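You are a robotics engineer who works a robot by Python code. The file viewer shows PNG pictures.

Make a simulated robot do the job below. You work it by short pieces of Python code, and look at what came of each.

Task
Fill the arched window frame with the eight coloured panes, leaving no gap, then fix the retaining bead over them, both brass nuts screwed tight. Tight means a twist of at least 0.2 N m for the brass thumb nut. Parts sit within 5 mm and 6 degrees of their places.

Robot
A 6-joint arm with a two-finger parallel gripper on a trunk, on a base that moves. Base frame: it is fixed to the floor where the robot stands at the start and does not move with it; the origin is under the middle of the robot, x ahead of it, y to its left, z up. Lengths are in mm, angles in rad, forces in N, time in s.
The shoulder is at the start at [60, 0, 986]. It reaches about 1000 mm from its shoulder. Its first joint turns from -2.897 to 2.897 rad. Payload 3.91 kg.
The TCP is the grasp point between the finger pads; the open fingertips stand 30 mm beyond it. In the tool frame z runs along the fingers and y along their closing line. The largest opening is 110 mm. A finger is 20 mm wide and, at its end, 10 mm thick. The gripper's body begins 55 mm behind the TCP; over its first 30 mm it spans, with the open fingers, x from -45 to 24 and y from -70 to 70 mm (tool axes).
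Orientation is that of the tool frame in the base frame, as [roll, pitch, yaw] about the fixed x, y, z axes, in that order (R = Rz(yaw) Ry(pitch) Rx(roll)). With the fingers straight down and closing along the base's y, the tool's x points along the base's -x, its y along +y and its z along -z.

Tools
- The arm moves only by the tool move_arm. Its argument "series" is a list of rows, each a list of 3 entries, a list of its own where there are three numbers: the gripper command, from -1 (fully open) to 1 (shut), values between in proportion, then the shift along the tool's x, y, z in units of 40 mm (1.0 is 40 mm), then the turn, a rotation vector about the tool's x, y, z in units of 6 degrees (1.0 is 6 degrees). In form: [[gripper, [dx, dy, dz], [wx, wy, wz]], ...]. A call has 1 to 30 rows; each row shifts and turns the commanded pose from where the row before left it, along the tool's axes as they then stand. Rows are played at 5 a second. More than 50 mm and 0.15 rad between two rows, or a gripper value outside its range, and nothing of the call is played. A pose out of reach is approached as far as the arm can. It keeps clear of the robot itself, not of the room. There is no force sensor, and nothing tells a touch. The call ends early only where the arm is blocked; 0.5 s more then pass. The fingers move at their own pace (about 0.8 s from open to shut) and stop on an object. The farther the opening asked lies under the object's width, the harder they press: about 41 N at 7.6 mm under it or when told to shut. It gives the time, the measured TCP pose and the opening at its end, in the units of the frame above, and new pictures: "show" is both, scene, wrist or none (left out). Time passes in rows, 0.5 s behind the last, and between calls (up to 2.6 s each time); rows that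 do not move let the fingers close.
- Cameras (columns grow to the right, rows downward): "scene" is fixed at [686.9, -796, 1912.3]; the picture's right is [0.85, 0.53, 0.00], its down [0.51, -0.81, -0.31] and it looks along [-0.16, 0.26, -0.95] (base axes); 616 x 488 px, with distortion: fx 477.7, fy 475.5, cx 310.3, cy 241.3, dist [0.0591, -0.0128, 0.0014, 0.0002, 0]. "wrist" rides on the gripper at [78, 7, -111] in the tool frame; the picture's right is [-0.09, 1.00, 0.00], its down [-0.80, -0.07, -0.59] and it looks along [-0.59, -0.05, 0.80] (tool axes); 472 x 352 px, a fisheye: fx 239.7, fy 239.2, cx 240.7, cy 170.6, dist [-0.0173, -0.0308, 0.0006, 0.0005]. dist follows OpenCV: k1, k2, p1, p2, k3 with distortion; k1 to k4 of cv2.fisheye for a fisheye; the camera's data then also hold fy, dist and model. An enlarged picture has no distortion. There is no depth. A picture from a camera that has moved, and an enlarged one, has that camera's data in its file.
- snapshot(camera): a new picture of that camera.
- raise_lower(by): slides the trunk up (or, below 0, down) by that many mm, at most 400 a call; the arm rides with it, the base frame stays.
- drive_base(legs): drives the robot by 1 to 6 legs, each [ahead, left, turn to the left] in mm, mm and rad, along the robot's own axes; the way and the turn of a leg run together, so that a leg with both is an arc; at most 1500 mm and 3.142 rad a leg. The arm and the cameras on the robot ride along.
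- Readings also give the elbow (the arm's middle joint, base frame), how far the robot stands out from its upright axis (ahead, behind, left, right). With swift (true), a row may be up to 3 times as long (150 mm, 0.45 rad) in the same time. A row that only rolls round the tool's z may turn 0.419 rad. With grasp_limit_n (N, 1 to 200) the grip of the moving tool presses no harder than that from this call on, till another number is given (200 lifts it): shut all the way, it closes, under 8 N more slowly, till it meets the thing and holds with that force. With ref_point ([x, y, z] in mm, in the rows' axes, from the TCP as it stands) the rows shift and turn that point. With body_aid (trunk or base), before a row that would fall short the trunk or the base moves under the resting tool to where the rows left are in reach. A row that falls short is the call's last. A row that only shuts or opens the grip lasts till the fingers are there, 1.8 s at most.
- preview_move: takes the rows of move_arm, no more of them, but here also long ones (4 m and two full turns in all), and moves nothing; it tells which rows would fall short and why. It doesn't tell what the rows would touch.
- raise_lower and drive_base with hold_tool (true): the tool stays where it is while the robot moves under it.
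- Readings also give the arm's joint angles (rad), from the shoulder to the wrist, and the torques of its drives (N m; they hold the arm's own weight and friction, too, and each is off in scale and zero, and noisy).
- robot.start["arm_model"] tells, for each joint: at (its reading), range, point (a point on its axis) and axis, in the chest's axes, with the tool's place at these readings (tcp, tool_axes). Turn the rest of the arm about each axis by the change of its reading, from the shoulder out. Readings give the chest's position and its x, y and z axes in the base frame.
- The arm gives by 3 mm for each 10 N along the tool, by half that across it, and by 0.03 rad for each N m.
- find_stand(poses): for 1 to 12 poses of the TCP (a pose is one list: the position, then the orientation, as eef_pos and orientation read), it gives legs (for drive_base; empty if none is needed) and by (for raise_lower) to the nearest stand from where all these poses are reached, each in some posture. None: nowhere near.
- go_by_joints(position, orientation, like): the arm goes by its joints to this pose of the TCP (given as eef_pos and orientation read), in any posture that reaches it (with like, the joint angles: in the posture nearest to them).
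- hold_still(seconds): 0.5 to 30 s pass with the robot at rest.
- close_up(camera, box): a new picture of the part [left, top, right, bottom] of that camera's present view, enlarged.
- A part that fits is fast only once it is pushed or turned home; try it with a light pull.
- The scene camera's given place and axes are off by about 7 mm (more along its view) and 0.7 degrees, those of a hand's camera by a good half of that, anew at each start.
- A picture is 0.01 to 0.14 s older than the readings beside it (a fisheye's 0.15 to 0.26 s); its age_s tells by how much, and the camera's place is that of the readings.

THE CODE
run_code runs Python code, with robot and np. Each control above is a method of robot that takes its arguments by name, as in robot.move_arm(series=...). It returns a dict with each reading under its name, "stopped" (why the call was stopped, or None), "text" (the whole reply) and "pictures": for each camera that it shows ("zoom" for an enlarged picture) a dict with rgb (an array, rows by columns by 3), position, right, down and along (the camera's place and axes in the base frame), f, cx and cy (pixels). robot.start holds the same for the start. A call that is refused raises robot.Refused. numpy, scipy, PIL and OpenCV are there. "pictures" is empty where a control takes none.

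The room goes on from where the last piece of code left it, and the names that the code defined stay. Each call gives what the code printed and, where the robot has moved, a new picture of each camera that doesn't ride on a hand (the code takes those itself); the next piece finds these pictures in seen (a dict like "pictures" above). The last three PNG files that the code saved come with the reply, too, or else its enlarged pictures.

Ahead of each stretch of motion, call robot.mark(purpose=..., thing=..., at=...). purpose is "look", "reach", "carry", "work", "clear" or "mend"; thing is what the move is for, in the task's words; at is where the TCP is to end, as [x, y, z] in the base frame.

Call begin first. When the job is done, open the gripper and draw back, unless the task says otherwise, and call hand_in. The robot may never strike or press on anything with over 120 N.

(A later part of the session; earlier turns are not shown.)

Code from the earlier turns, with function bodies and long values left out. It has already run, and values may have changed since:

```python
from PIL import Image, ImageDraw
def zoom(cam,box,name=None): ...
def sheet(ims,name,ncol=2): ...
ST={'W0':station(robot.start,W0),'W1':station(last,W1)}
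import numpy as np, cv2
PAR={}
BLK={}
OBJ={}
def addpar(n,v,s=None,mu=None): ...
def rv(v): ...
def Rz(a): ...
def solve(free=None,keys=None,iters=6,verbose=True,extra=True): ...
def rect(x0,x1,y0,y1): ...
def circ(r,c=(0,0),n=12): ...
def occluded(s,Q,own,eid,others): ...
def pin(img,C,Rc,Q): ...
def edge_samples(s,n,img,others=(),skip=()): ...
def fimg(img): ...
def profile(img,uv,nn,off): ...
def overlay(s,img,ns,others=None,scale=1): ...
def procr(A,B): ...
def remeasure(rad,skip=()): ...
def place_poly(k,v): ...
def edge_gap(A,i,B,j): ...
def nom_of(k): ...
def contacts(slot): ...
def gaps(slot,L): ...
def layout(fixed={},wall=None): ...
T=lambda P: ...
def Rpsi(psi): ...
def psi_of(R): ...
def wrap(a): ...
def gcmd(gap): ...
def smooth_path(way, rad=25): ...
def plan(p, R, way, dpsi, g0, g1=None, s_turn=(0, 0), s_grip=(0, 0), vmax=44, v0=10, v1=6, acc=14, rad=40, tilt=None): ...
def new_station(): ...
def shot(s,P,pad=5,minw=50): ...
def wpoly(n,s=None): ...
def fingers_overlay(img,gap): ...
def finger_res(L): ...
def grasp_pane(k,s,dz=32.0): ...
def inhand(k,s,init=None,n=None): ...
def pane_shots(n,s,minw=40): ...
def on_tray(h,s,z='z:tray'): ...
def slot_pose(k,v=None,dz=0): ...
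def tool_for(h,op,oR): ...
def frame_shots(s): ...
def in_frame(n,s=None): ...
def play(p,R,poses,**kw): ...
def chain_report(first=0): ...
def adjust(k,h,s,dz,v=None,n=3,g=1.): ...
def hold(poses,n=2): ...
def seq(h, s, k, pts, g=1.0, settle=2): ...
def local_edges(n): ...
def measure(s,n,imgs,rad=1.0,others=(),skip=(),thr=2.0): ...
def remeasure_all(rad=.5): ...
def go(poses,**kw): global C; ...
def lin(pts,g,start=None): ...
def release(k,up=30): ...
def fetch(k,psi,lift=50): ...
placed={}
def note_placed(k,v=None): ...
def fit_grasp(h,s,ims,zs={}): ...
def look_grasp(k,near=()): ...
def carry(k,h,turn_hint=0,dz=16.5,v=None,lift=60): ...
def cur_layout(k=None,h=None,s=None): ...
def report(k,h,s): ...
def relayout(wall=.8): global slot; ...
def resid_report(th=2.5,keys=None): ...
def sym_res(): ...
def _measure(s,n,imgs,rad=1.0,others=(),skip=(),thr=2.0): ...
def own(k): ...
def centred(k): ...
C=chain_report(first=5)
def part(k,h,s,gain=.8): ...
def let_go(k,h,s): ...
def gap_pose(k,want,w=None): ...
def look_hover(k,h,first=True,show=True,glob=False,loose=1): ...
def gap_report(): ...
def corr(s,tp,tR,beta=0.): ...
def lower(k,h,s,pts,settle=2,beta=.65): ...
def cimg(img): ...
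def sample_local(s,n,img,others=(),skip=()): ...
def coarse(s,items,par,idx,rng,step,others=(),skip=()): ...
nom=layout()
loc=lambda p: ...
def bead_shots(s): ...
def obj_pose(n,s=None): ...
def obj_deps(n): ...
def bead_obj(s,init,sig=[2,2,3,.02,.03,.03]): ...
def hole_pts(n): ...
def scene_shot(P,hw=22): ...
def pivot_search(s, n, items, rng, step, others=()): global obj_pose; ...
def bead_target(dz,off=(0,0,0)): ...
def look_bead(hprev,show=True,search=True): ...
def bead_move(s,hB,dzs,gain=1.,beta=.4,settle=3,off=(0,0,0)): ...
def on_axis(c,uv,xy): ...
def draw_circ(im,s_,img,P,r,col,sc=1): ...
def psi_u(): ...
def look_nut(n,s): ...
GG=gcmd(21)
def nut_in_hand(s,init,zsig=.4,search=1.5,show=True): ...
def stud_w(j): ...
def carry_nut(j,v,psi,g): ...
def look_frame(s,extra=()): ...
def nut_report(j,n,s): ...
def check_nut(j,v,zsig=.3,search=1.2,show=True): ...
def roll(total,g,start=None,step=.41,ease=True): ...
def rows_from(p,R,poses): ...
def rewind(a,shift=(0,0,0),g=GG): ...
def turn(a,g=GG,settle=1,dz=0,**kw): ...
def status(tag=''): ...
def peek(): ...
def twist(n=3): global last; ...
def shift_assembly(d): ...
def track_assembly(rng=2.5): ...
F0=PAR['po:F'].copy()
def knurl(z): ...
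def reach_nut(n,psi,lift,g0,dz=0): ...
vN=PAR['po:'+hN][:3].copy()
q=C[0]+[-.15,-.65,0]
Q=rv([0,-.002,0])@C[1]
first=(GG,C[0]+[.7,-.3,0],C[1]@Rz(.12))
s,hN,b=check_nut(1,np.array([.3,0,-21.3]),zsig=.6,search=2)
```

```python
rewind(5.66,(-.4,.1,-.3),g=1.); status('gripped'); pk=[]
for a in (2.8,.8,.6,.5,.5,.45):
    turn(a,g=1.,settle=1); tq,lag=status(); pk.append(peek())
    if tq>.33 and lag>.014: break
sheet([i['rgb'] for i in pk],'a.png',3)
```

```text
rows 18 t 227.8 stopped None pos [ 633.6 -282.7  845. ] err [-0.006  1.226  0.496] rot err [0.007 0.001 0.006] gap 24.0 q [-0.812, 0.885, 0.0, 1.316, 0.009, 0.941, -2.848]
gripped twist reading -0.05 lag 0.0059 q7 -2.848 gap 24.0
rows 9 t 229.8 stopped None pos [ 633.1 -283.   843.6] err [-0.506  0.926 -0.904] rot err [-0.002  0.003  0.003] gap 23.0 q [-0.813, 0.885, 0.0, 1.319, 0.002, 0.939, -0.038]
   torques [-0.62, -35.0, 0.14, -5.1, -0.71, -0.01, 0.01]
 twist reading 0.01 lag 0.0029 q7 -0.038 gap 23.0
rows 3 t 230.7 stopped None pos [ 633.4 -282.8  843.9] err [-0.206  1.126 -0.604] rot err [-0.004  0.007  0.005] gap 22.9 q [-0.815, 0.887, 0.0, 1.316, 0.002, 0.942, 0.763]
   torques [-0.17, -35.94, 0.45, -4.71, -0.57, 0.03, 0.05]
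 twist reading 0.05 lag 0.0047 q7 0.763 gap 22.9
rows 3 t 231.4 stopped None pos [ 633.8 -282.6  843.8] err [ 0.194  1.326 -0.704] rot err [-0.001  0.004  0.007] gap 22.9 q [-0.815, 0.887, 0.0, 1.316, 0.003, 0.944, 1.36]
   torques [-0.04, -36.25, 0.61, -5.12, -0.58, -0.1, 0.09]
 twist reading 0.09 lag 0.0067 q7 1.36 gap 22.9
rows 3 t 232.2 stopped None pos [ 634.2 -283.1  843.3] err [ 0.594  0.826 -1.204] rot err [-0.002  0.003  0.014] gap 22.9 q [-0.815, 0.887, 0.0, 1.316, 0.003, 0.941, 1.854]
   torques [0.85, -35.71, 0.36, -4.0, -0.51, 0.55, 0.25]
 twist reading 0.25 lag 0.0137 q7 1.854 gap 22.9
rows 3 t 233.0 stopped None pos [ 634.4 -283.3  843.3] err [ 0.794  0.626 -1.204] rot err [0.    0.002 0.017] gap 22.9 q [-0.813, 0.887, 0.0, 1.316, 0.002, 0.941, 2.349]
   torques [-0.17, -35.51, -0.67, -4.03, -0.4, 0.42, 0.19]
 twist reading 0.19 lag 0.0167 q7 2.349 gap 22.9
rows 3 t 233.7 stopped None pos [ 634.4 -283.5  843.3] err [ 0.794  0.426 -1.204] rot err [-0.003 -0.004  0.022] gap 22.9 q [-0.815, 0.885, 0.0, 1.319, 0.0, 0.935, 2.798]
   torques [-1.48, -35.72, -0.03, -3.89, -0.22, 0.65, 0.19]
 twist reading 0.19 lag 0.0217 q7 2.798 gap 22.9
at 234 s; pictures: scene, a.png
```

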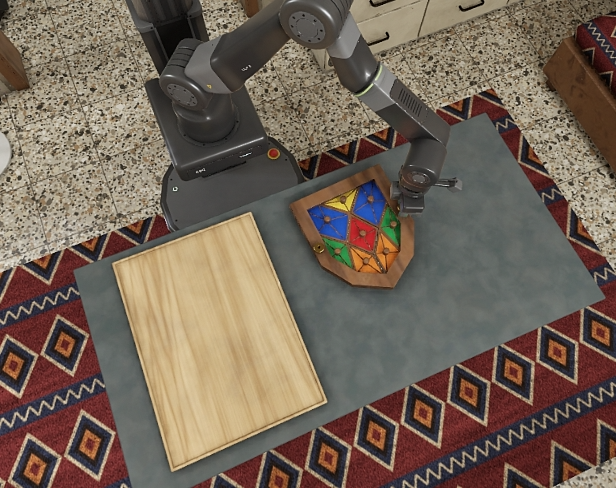

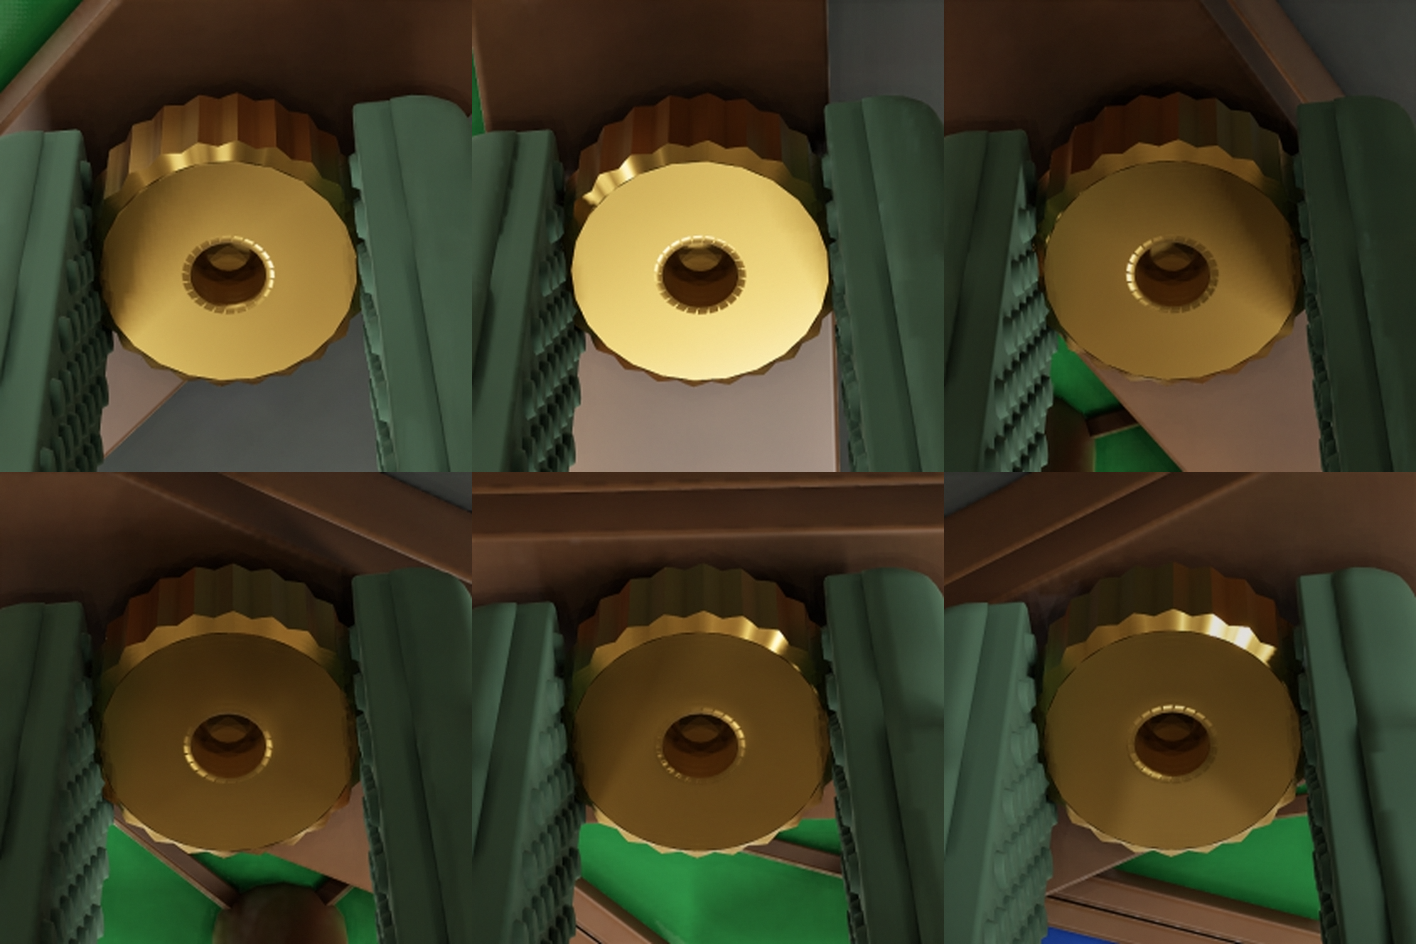

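```python
rewind(1.3,(0,0,-.3),g=1.); status('gripped'); pk=[]; T=[]
for a in (.5,.3,.25,.25):
    turn(a,g=1.,settle=1); tq,lag=status(); pk.append(peek()); T.append(tq)
    if len(T)>1 and np.mean(T[-2:])>.32: break
sheet([i['rgb'] for i in pk],'a.png',4)
```

```text
rows 6 t 236.0 stopped None pos [ 633.6 -282.6  844.1] err [-0.006  1.326 -0.104] rot err [-0.002 -0.003  0.007] gap 24.7 q [-0.815, 0.885, 0.0, 1.319, 0.0, 0.935, 1.511]
gripped twist reading 0.01 lag 0.0067 q7 1.511 gap 24.7
rows 3 t 237.0 stopped None pos [ 633.7 -282.2  843.8] err [ 0.094  1.726 -0.404] rot err [-0.001 -0.001  0.009] gap 22.9 q [-0.815, 0.885, 0.0, 1.319, -0.002, 0.935, 2.011]
   torques [-0.9, -33.75, 0.16, -3.43, -0.22, 0.78, 0.24]
 twist reading 0.24 lag 0.0087 q7 2.011 gap 22.9
rows 2 t 237.5 stopped None pos [ 633.7 -282.4  843.8] err [ 0.094  1.526 -0.404] rot err [ 0.001 -0.002  0.026] gap 23.0 q [-0.813, 0.885, 0.0, 1.319, 0.003, 0.934, 2.29]
   torques [0.53, -33.85, 0.24, -3.22, -0.24, 0.37, 0.44]
 twist reading 0.44 lag 0.0257 q7 2.29 gap 23.0
at 238 s; pictures: scene, a.png
```

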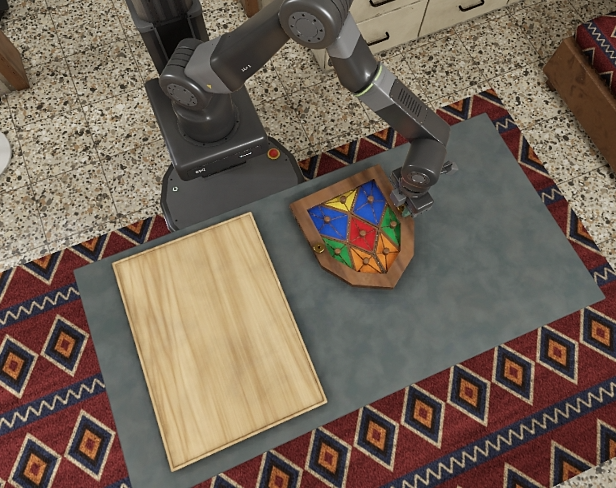

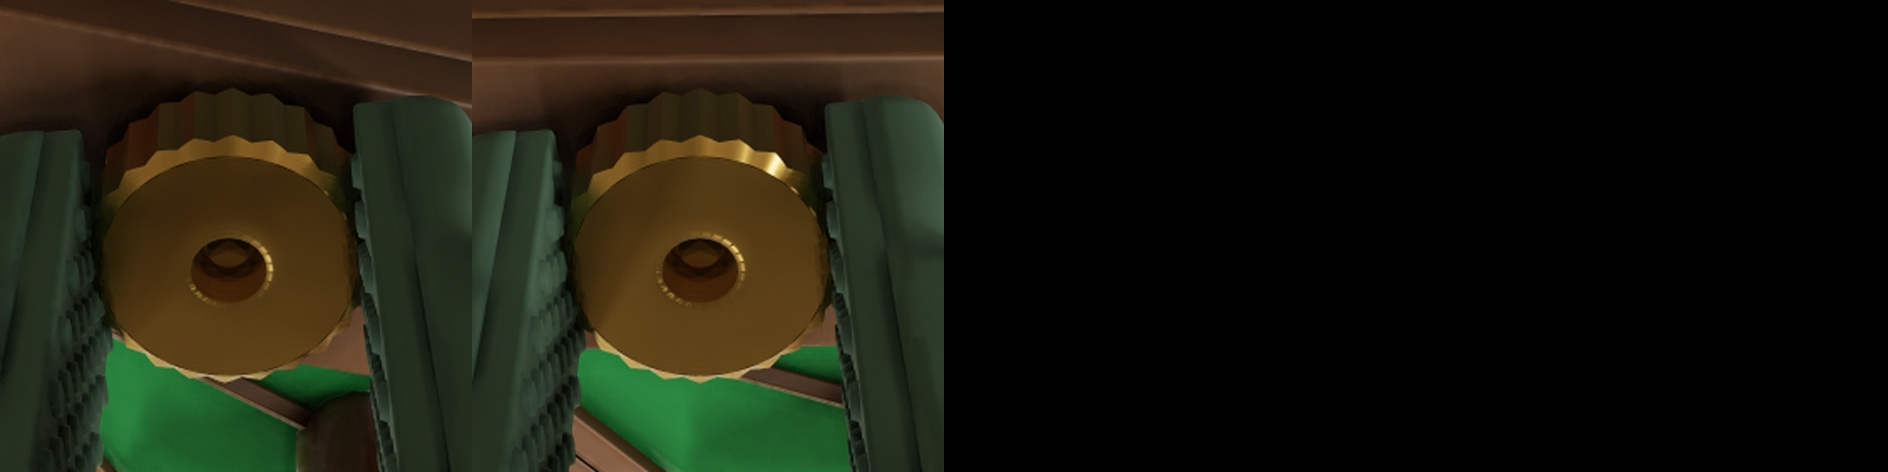

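```python
twist(3); pk=[peek()]
s,hN,b=check_nut(1,PAR['po:'+hN],zsig=.6,search=2,show=False)
sheet([pk[0]['rgb']],'a.png',1)
```

```text
[0.15, 0.14, 0.12] twist reading 0.12 lag 0.0087 q7 2.307 gap 23.0
W68 nut in hand [  0.714   0.084 -20.26   -0.     -0.001  -0.001] fit 41 0.28
n 139 med 0.38 out>3 0
  nut foot - stud [ 0.207 -0.128] foot height 10.22 tool-stud [ 0.334  0.467 47.685] tool-cmd [0.174 1.231 0.683] rot [ 0.002 -0.003  0.009] tilt [0.005 0.002] torques [-0.26, -33.74, 0.51, -3.42, -0.68, 0.54, 0.12]
at 239 s; pictures: scene, a.png
```

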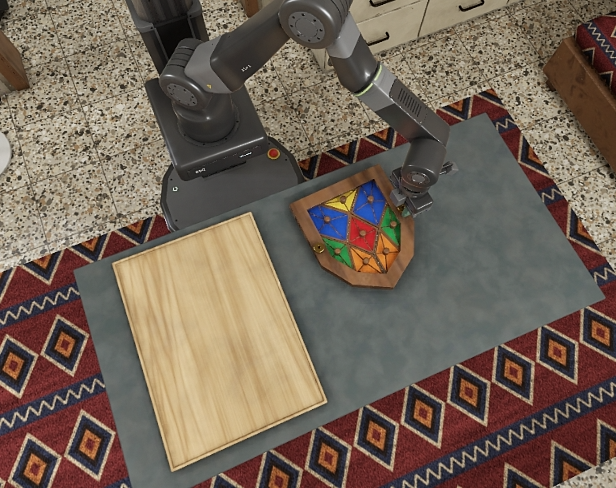

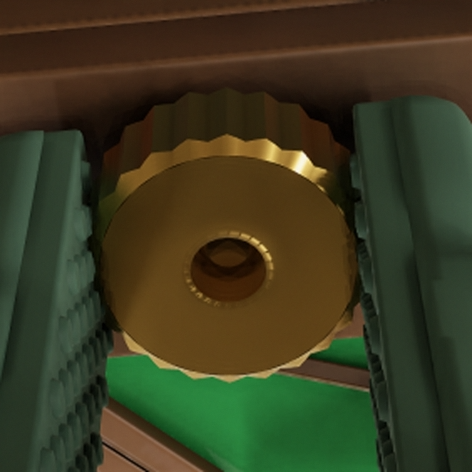

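```python
tgt=C[0]+[-25,-10,150]
robot.mark(purpose='clear',thing='brass nut',at=tgt.tolist())
poses=[(gcmd(38),*C)]+plan(C[0],C[1],[C[0]+[0,0,55],tgt],0,gcmd(38),-1,s_grip=(28,10),v0=8,v1=6,acc=10)
go(hold(poses,2))
SS=track_assembly(); print('frame moved in all',PAR['po:F']-F0)
zf2=zoom('scene',[280,155,430,295])
s=new_station()
fi=[zoom('wrist',b) for b in [(150,20,330,200),(170,20,260,110),(230,20,320,110),(170,90,260,180),(230,90,320,180),(110,40,200,160),(290,40,380,160)]]
oth=['BF','F']+list(placed.values())
coarse(s,[(o,i) for i in fi for o in oth],'st:'+s,[0,1,2],[2,2,2],[.5,.5,.5],others=oth,skip=('h','s'))
for rad in (.8,.5):
    measure(s,'BF',fi,rad,others=oth,skip=('h',)); measure(s,'F',fi,rad,others=oth,skip=('s','i','f','t'))
    for o in placed.values(): measure(s,o,fi,rad,others=oth,skip=('b',))
    solve(free=['st:'+s],verbose=rad==.5,extra=False)
PS2=[scene_shot(obj_pose(n)[0],30) for n in placed.values()]
for (k,n),i in zip(placed.items(),PS2):
    measure('S',n,[i],.8,others=oth,skip=('b',))
    OBJ['tmp']={a:b for a,b in OBJ[n].items() if a!='z'}; q=PAR['po:'+n]; addpar('po:tmp',[q[0],q[1],PAR['z:pane'][0],q[2],0,0],[3,3,3,.1,.02,.02])
    BLK[(s,'tmp')]=BLK[(s,n)]; BLK[('S','tmp')]=BLK[('S',n)]
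    solve(free=['po:tmp'],keys=[(s,'tmp'),('S','tmp')],verbose=False,extra=False); v,t=in_frame('tmp')
    print(k,'off',(v[:2]-nom[k][:2]).round(1),'deg',np.degrees(wrap(v[3]-nom[k][2])).round(1),'height',v[2].round(1),'tilt',t,len(BLK[(s,n)]),len(BLK[('S',n)]))
    BLK.pop((s,'tmp')); BLK.pop(('S','tmp'))
print('bead',in_frame('BF'))
Image.fromarray(cv2.resize(zf2['rgb'],None,fx=1.6,fy=1.6,interpolation=cv2.INTER_CUBIC)).save('a.png')
Image.fromarray(ST[s]['base']['rgb']).resize((944,704),Image.LANCZOS).save('w.png')
sheet([shot(s,[stud_w(0)+[0,0,18]],minw=36)['rgb'],scene_shot(stud_w(1)+[0,0,18],16)['rgb'][:472,72:544],scene_shot(stud_w(0)+[0,0,18],16)['rgb'][:472,72:544]],'b.png',3)
```

```text
rows 10 t 241.6 stopped None pos [ 609.2 -293.2  994.9] err [0.594 0.726 0.696] rot err [-0.001 -0.002  0.005] gap 110.0 q [-0.805, 0.632, 0.0, 1.279, 0.0, 1.229, 2.302]
n 72 med 0.51 out>3 1
assembly moved [-0.021 -0.203] -0.0007352414230310522
frame moved in all [-1.388 -1.857 -0.001]
n 438 med 0.68 out>3 18
b2 off [-0.6 -0.4] deg 0.4 height 0.1 tilt [-0.001 -0.004] 25 7
b1 off [ 0.8 -0.8] deg 0.1 height 0.3 tilt [-0.001 -0.002] 18 8
y off [0.5 1.1] deg 0.2 height -0.3 tilt [0.007 0.004] 17 4
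g2 off [ 0.3 -0.8] deg -0.3 height 0.3 tilt [0.004 0.002] 13 6
g1 off [-0.7 -0.7] deg 0.1 height 0.0 tilt [-0.004  0.001] 23 5
o2 off [-0.9 -0.7] deg 0.1 height 0.2 tilt [0.017 0.001] 24 8
o1 off [ 1.  -0.2] deg -0.3 height 0.4 tilt [0.017 0.002] 21 7
r off [ 0.7 -0.6] deg 0.2 height 0.3 tilt [ 0.001 -0.   ] 26 8
bead (array([-0.354,  0.252, 10.742, -0.005]), array([-0.002,  0.   ]))
at 242 s; pictures: scene, a.png, w.png, b.png
```

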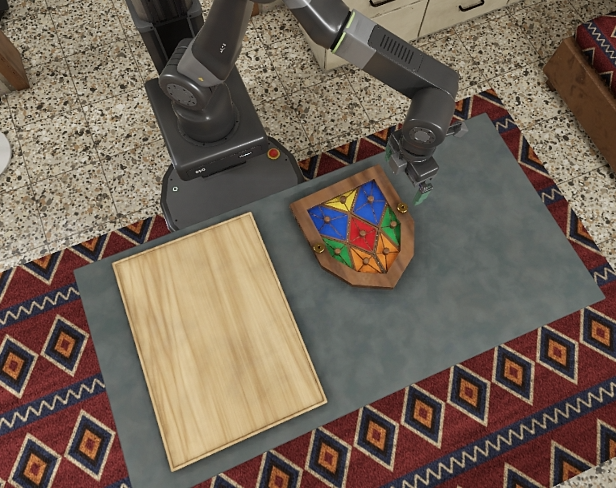

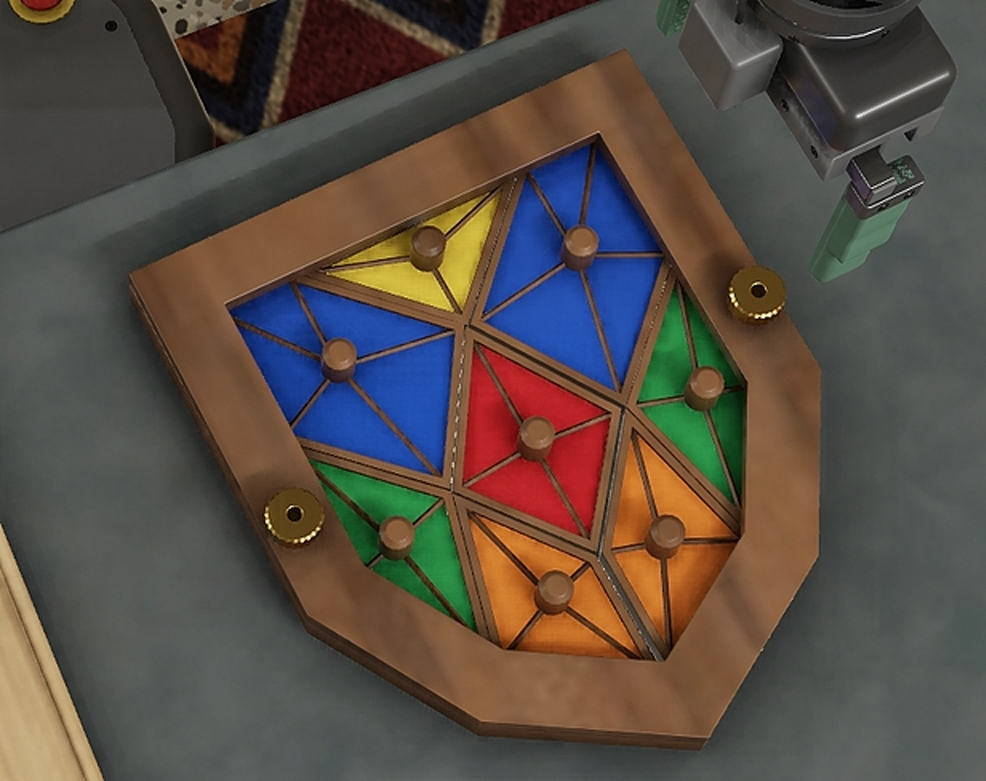

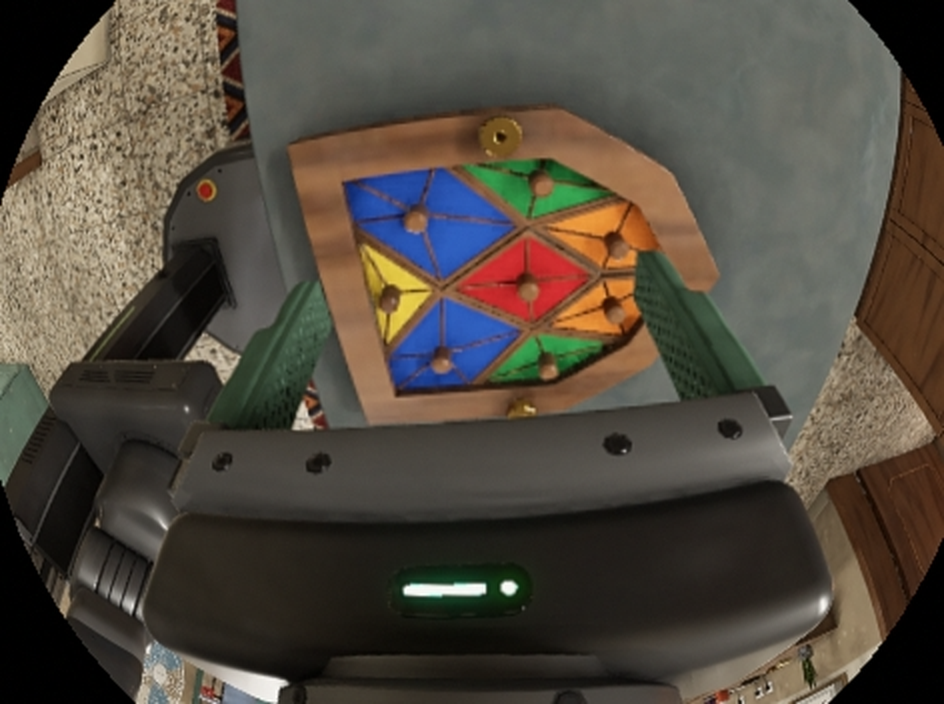

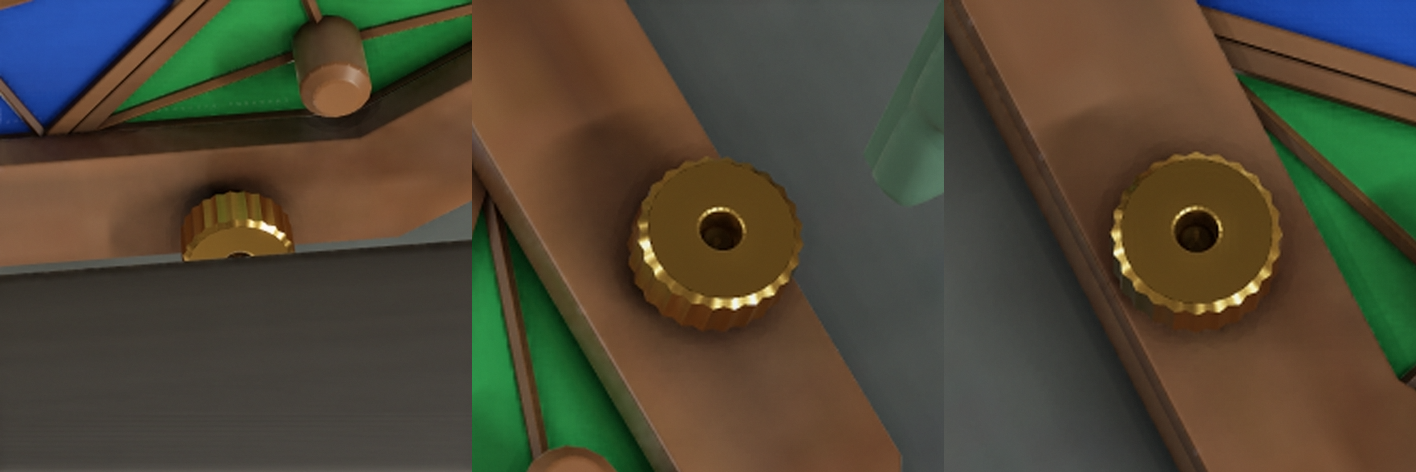

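Request:
hand_in()

```text
Handed in.
```

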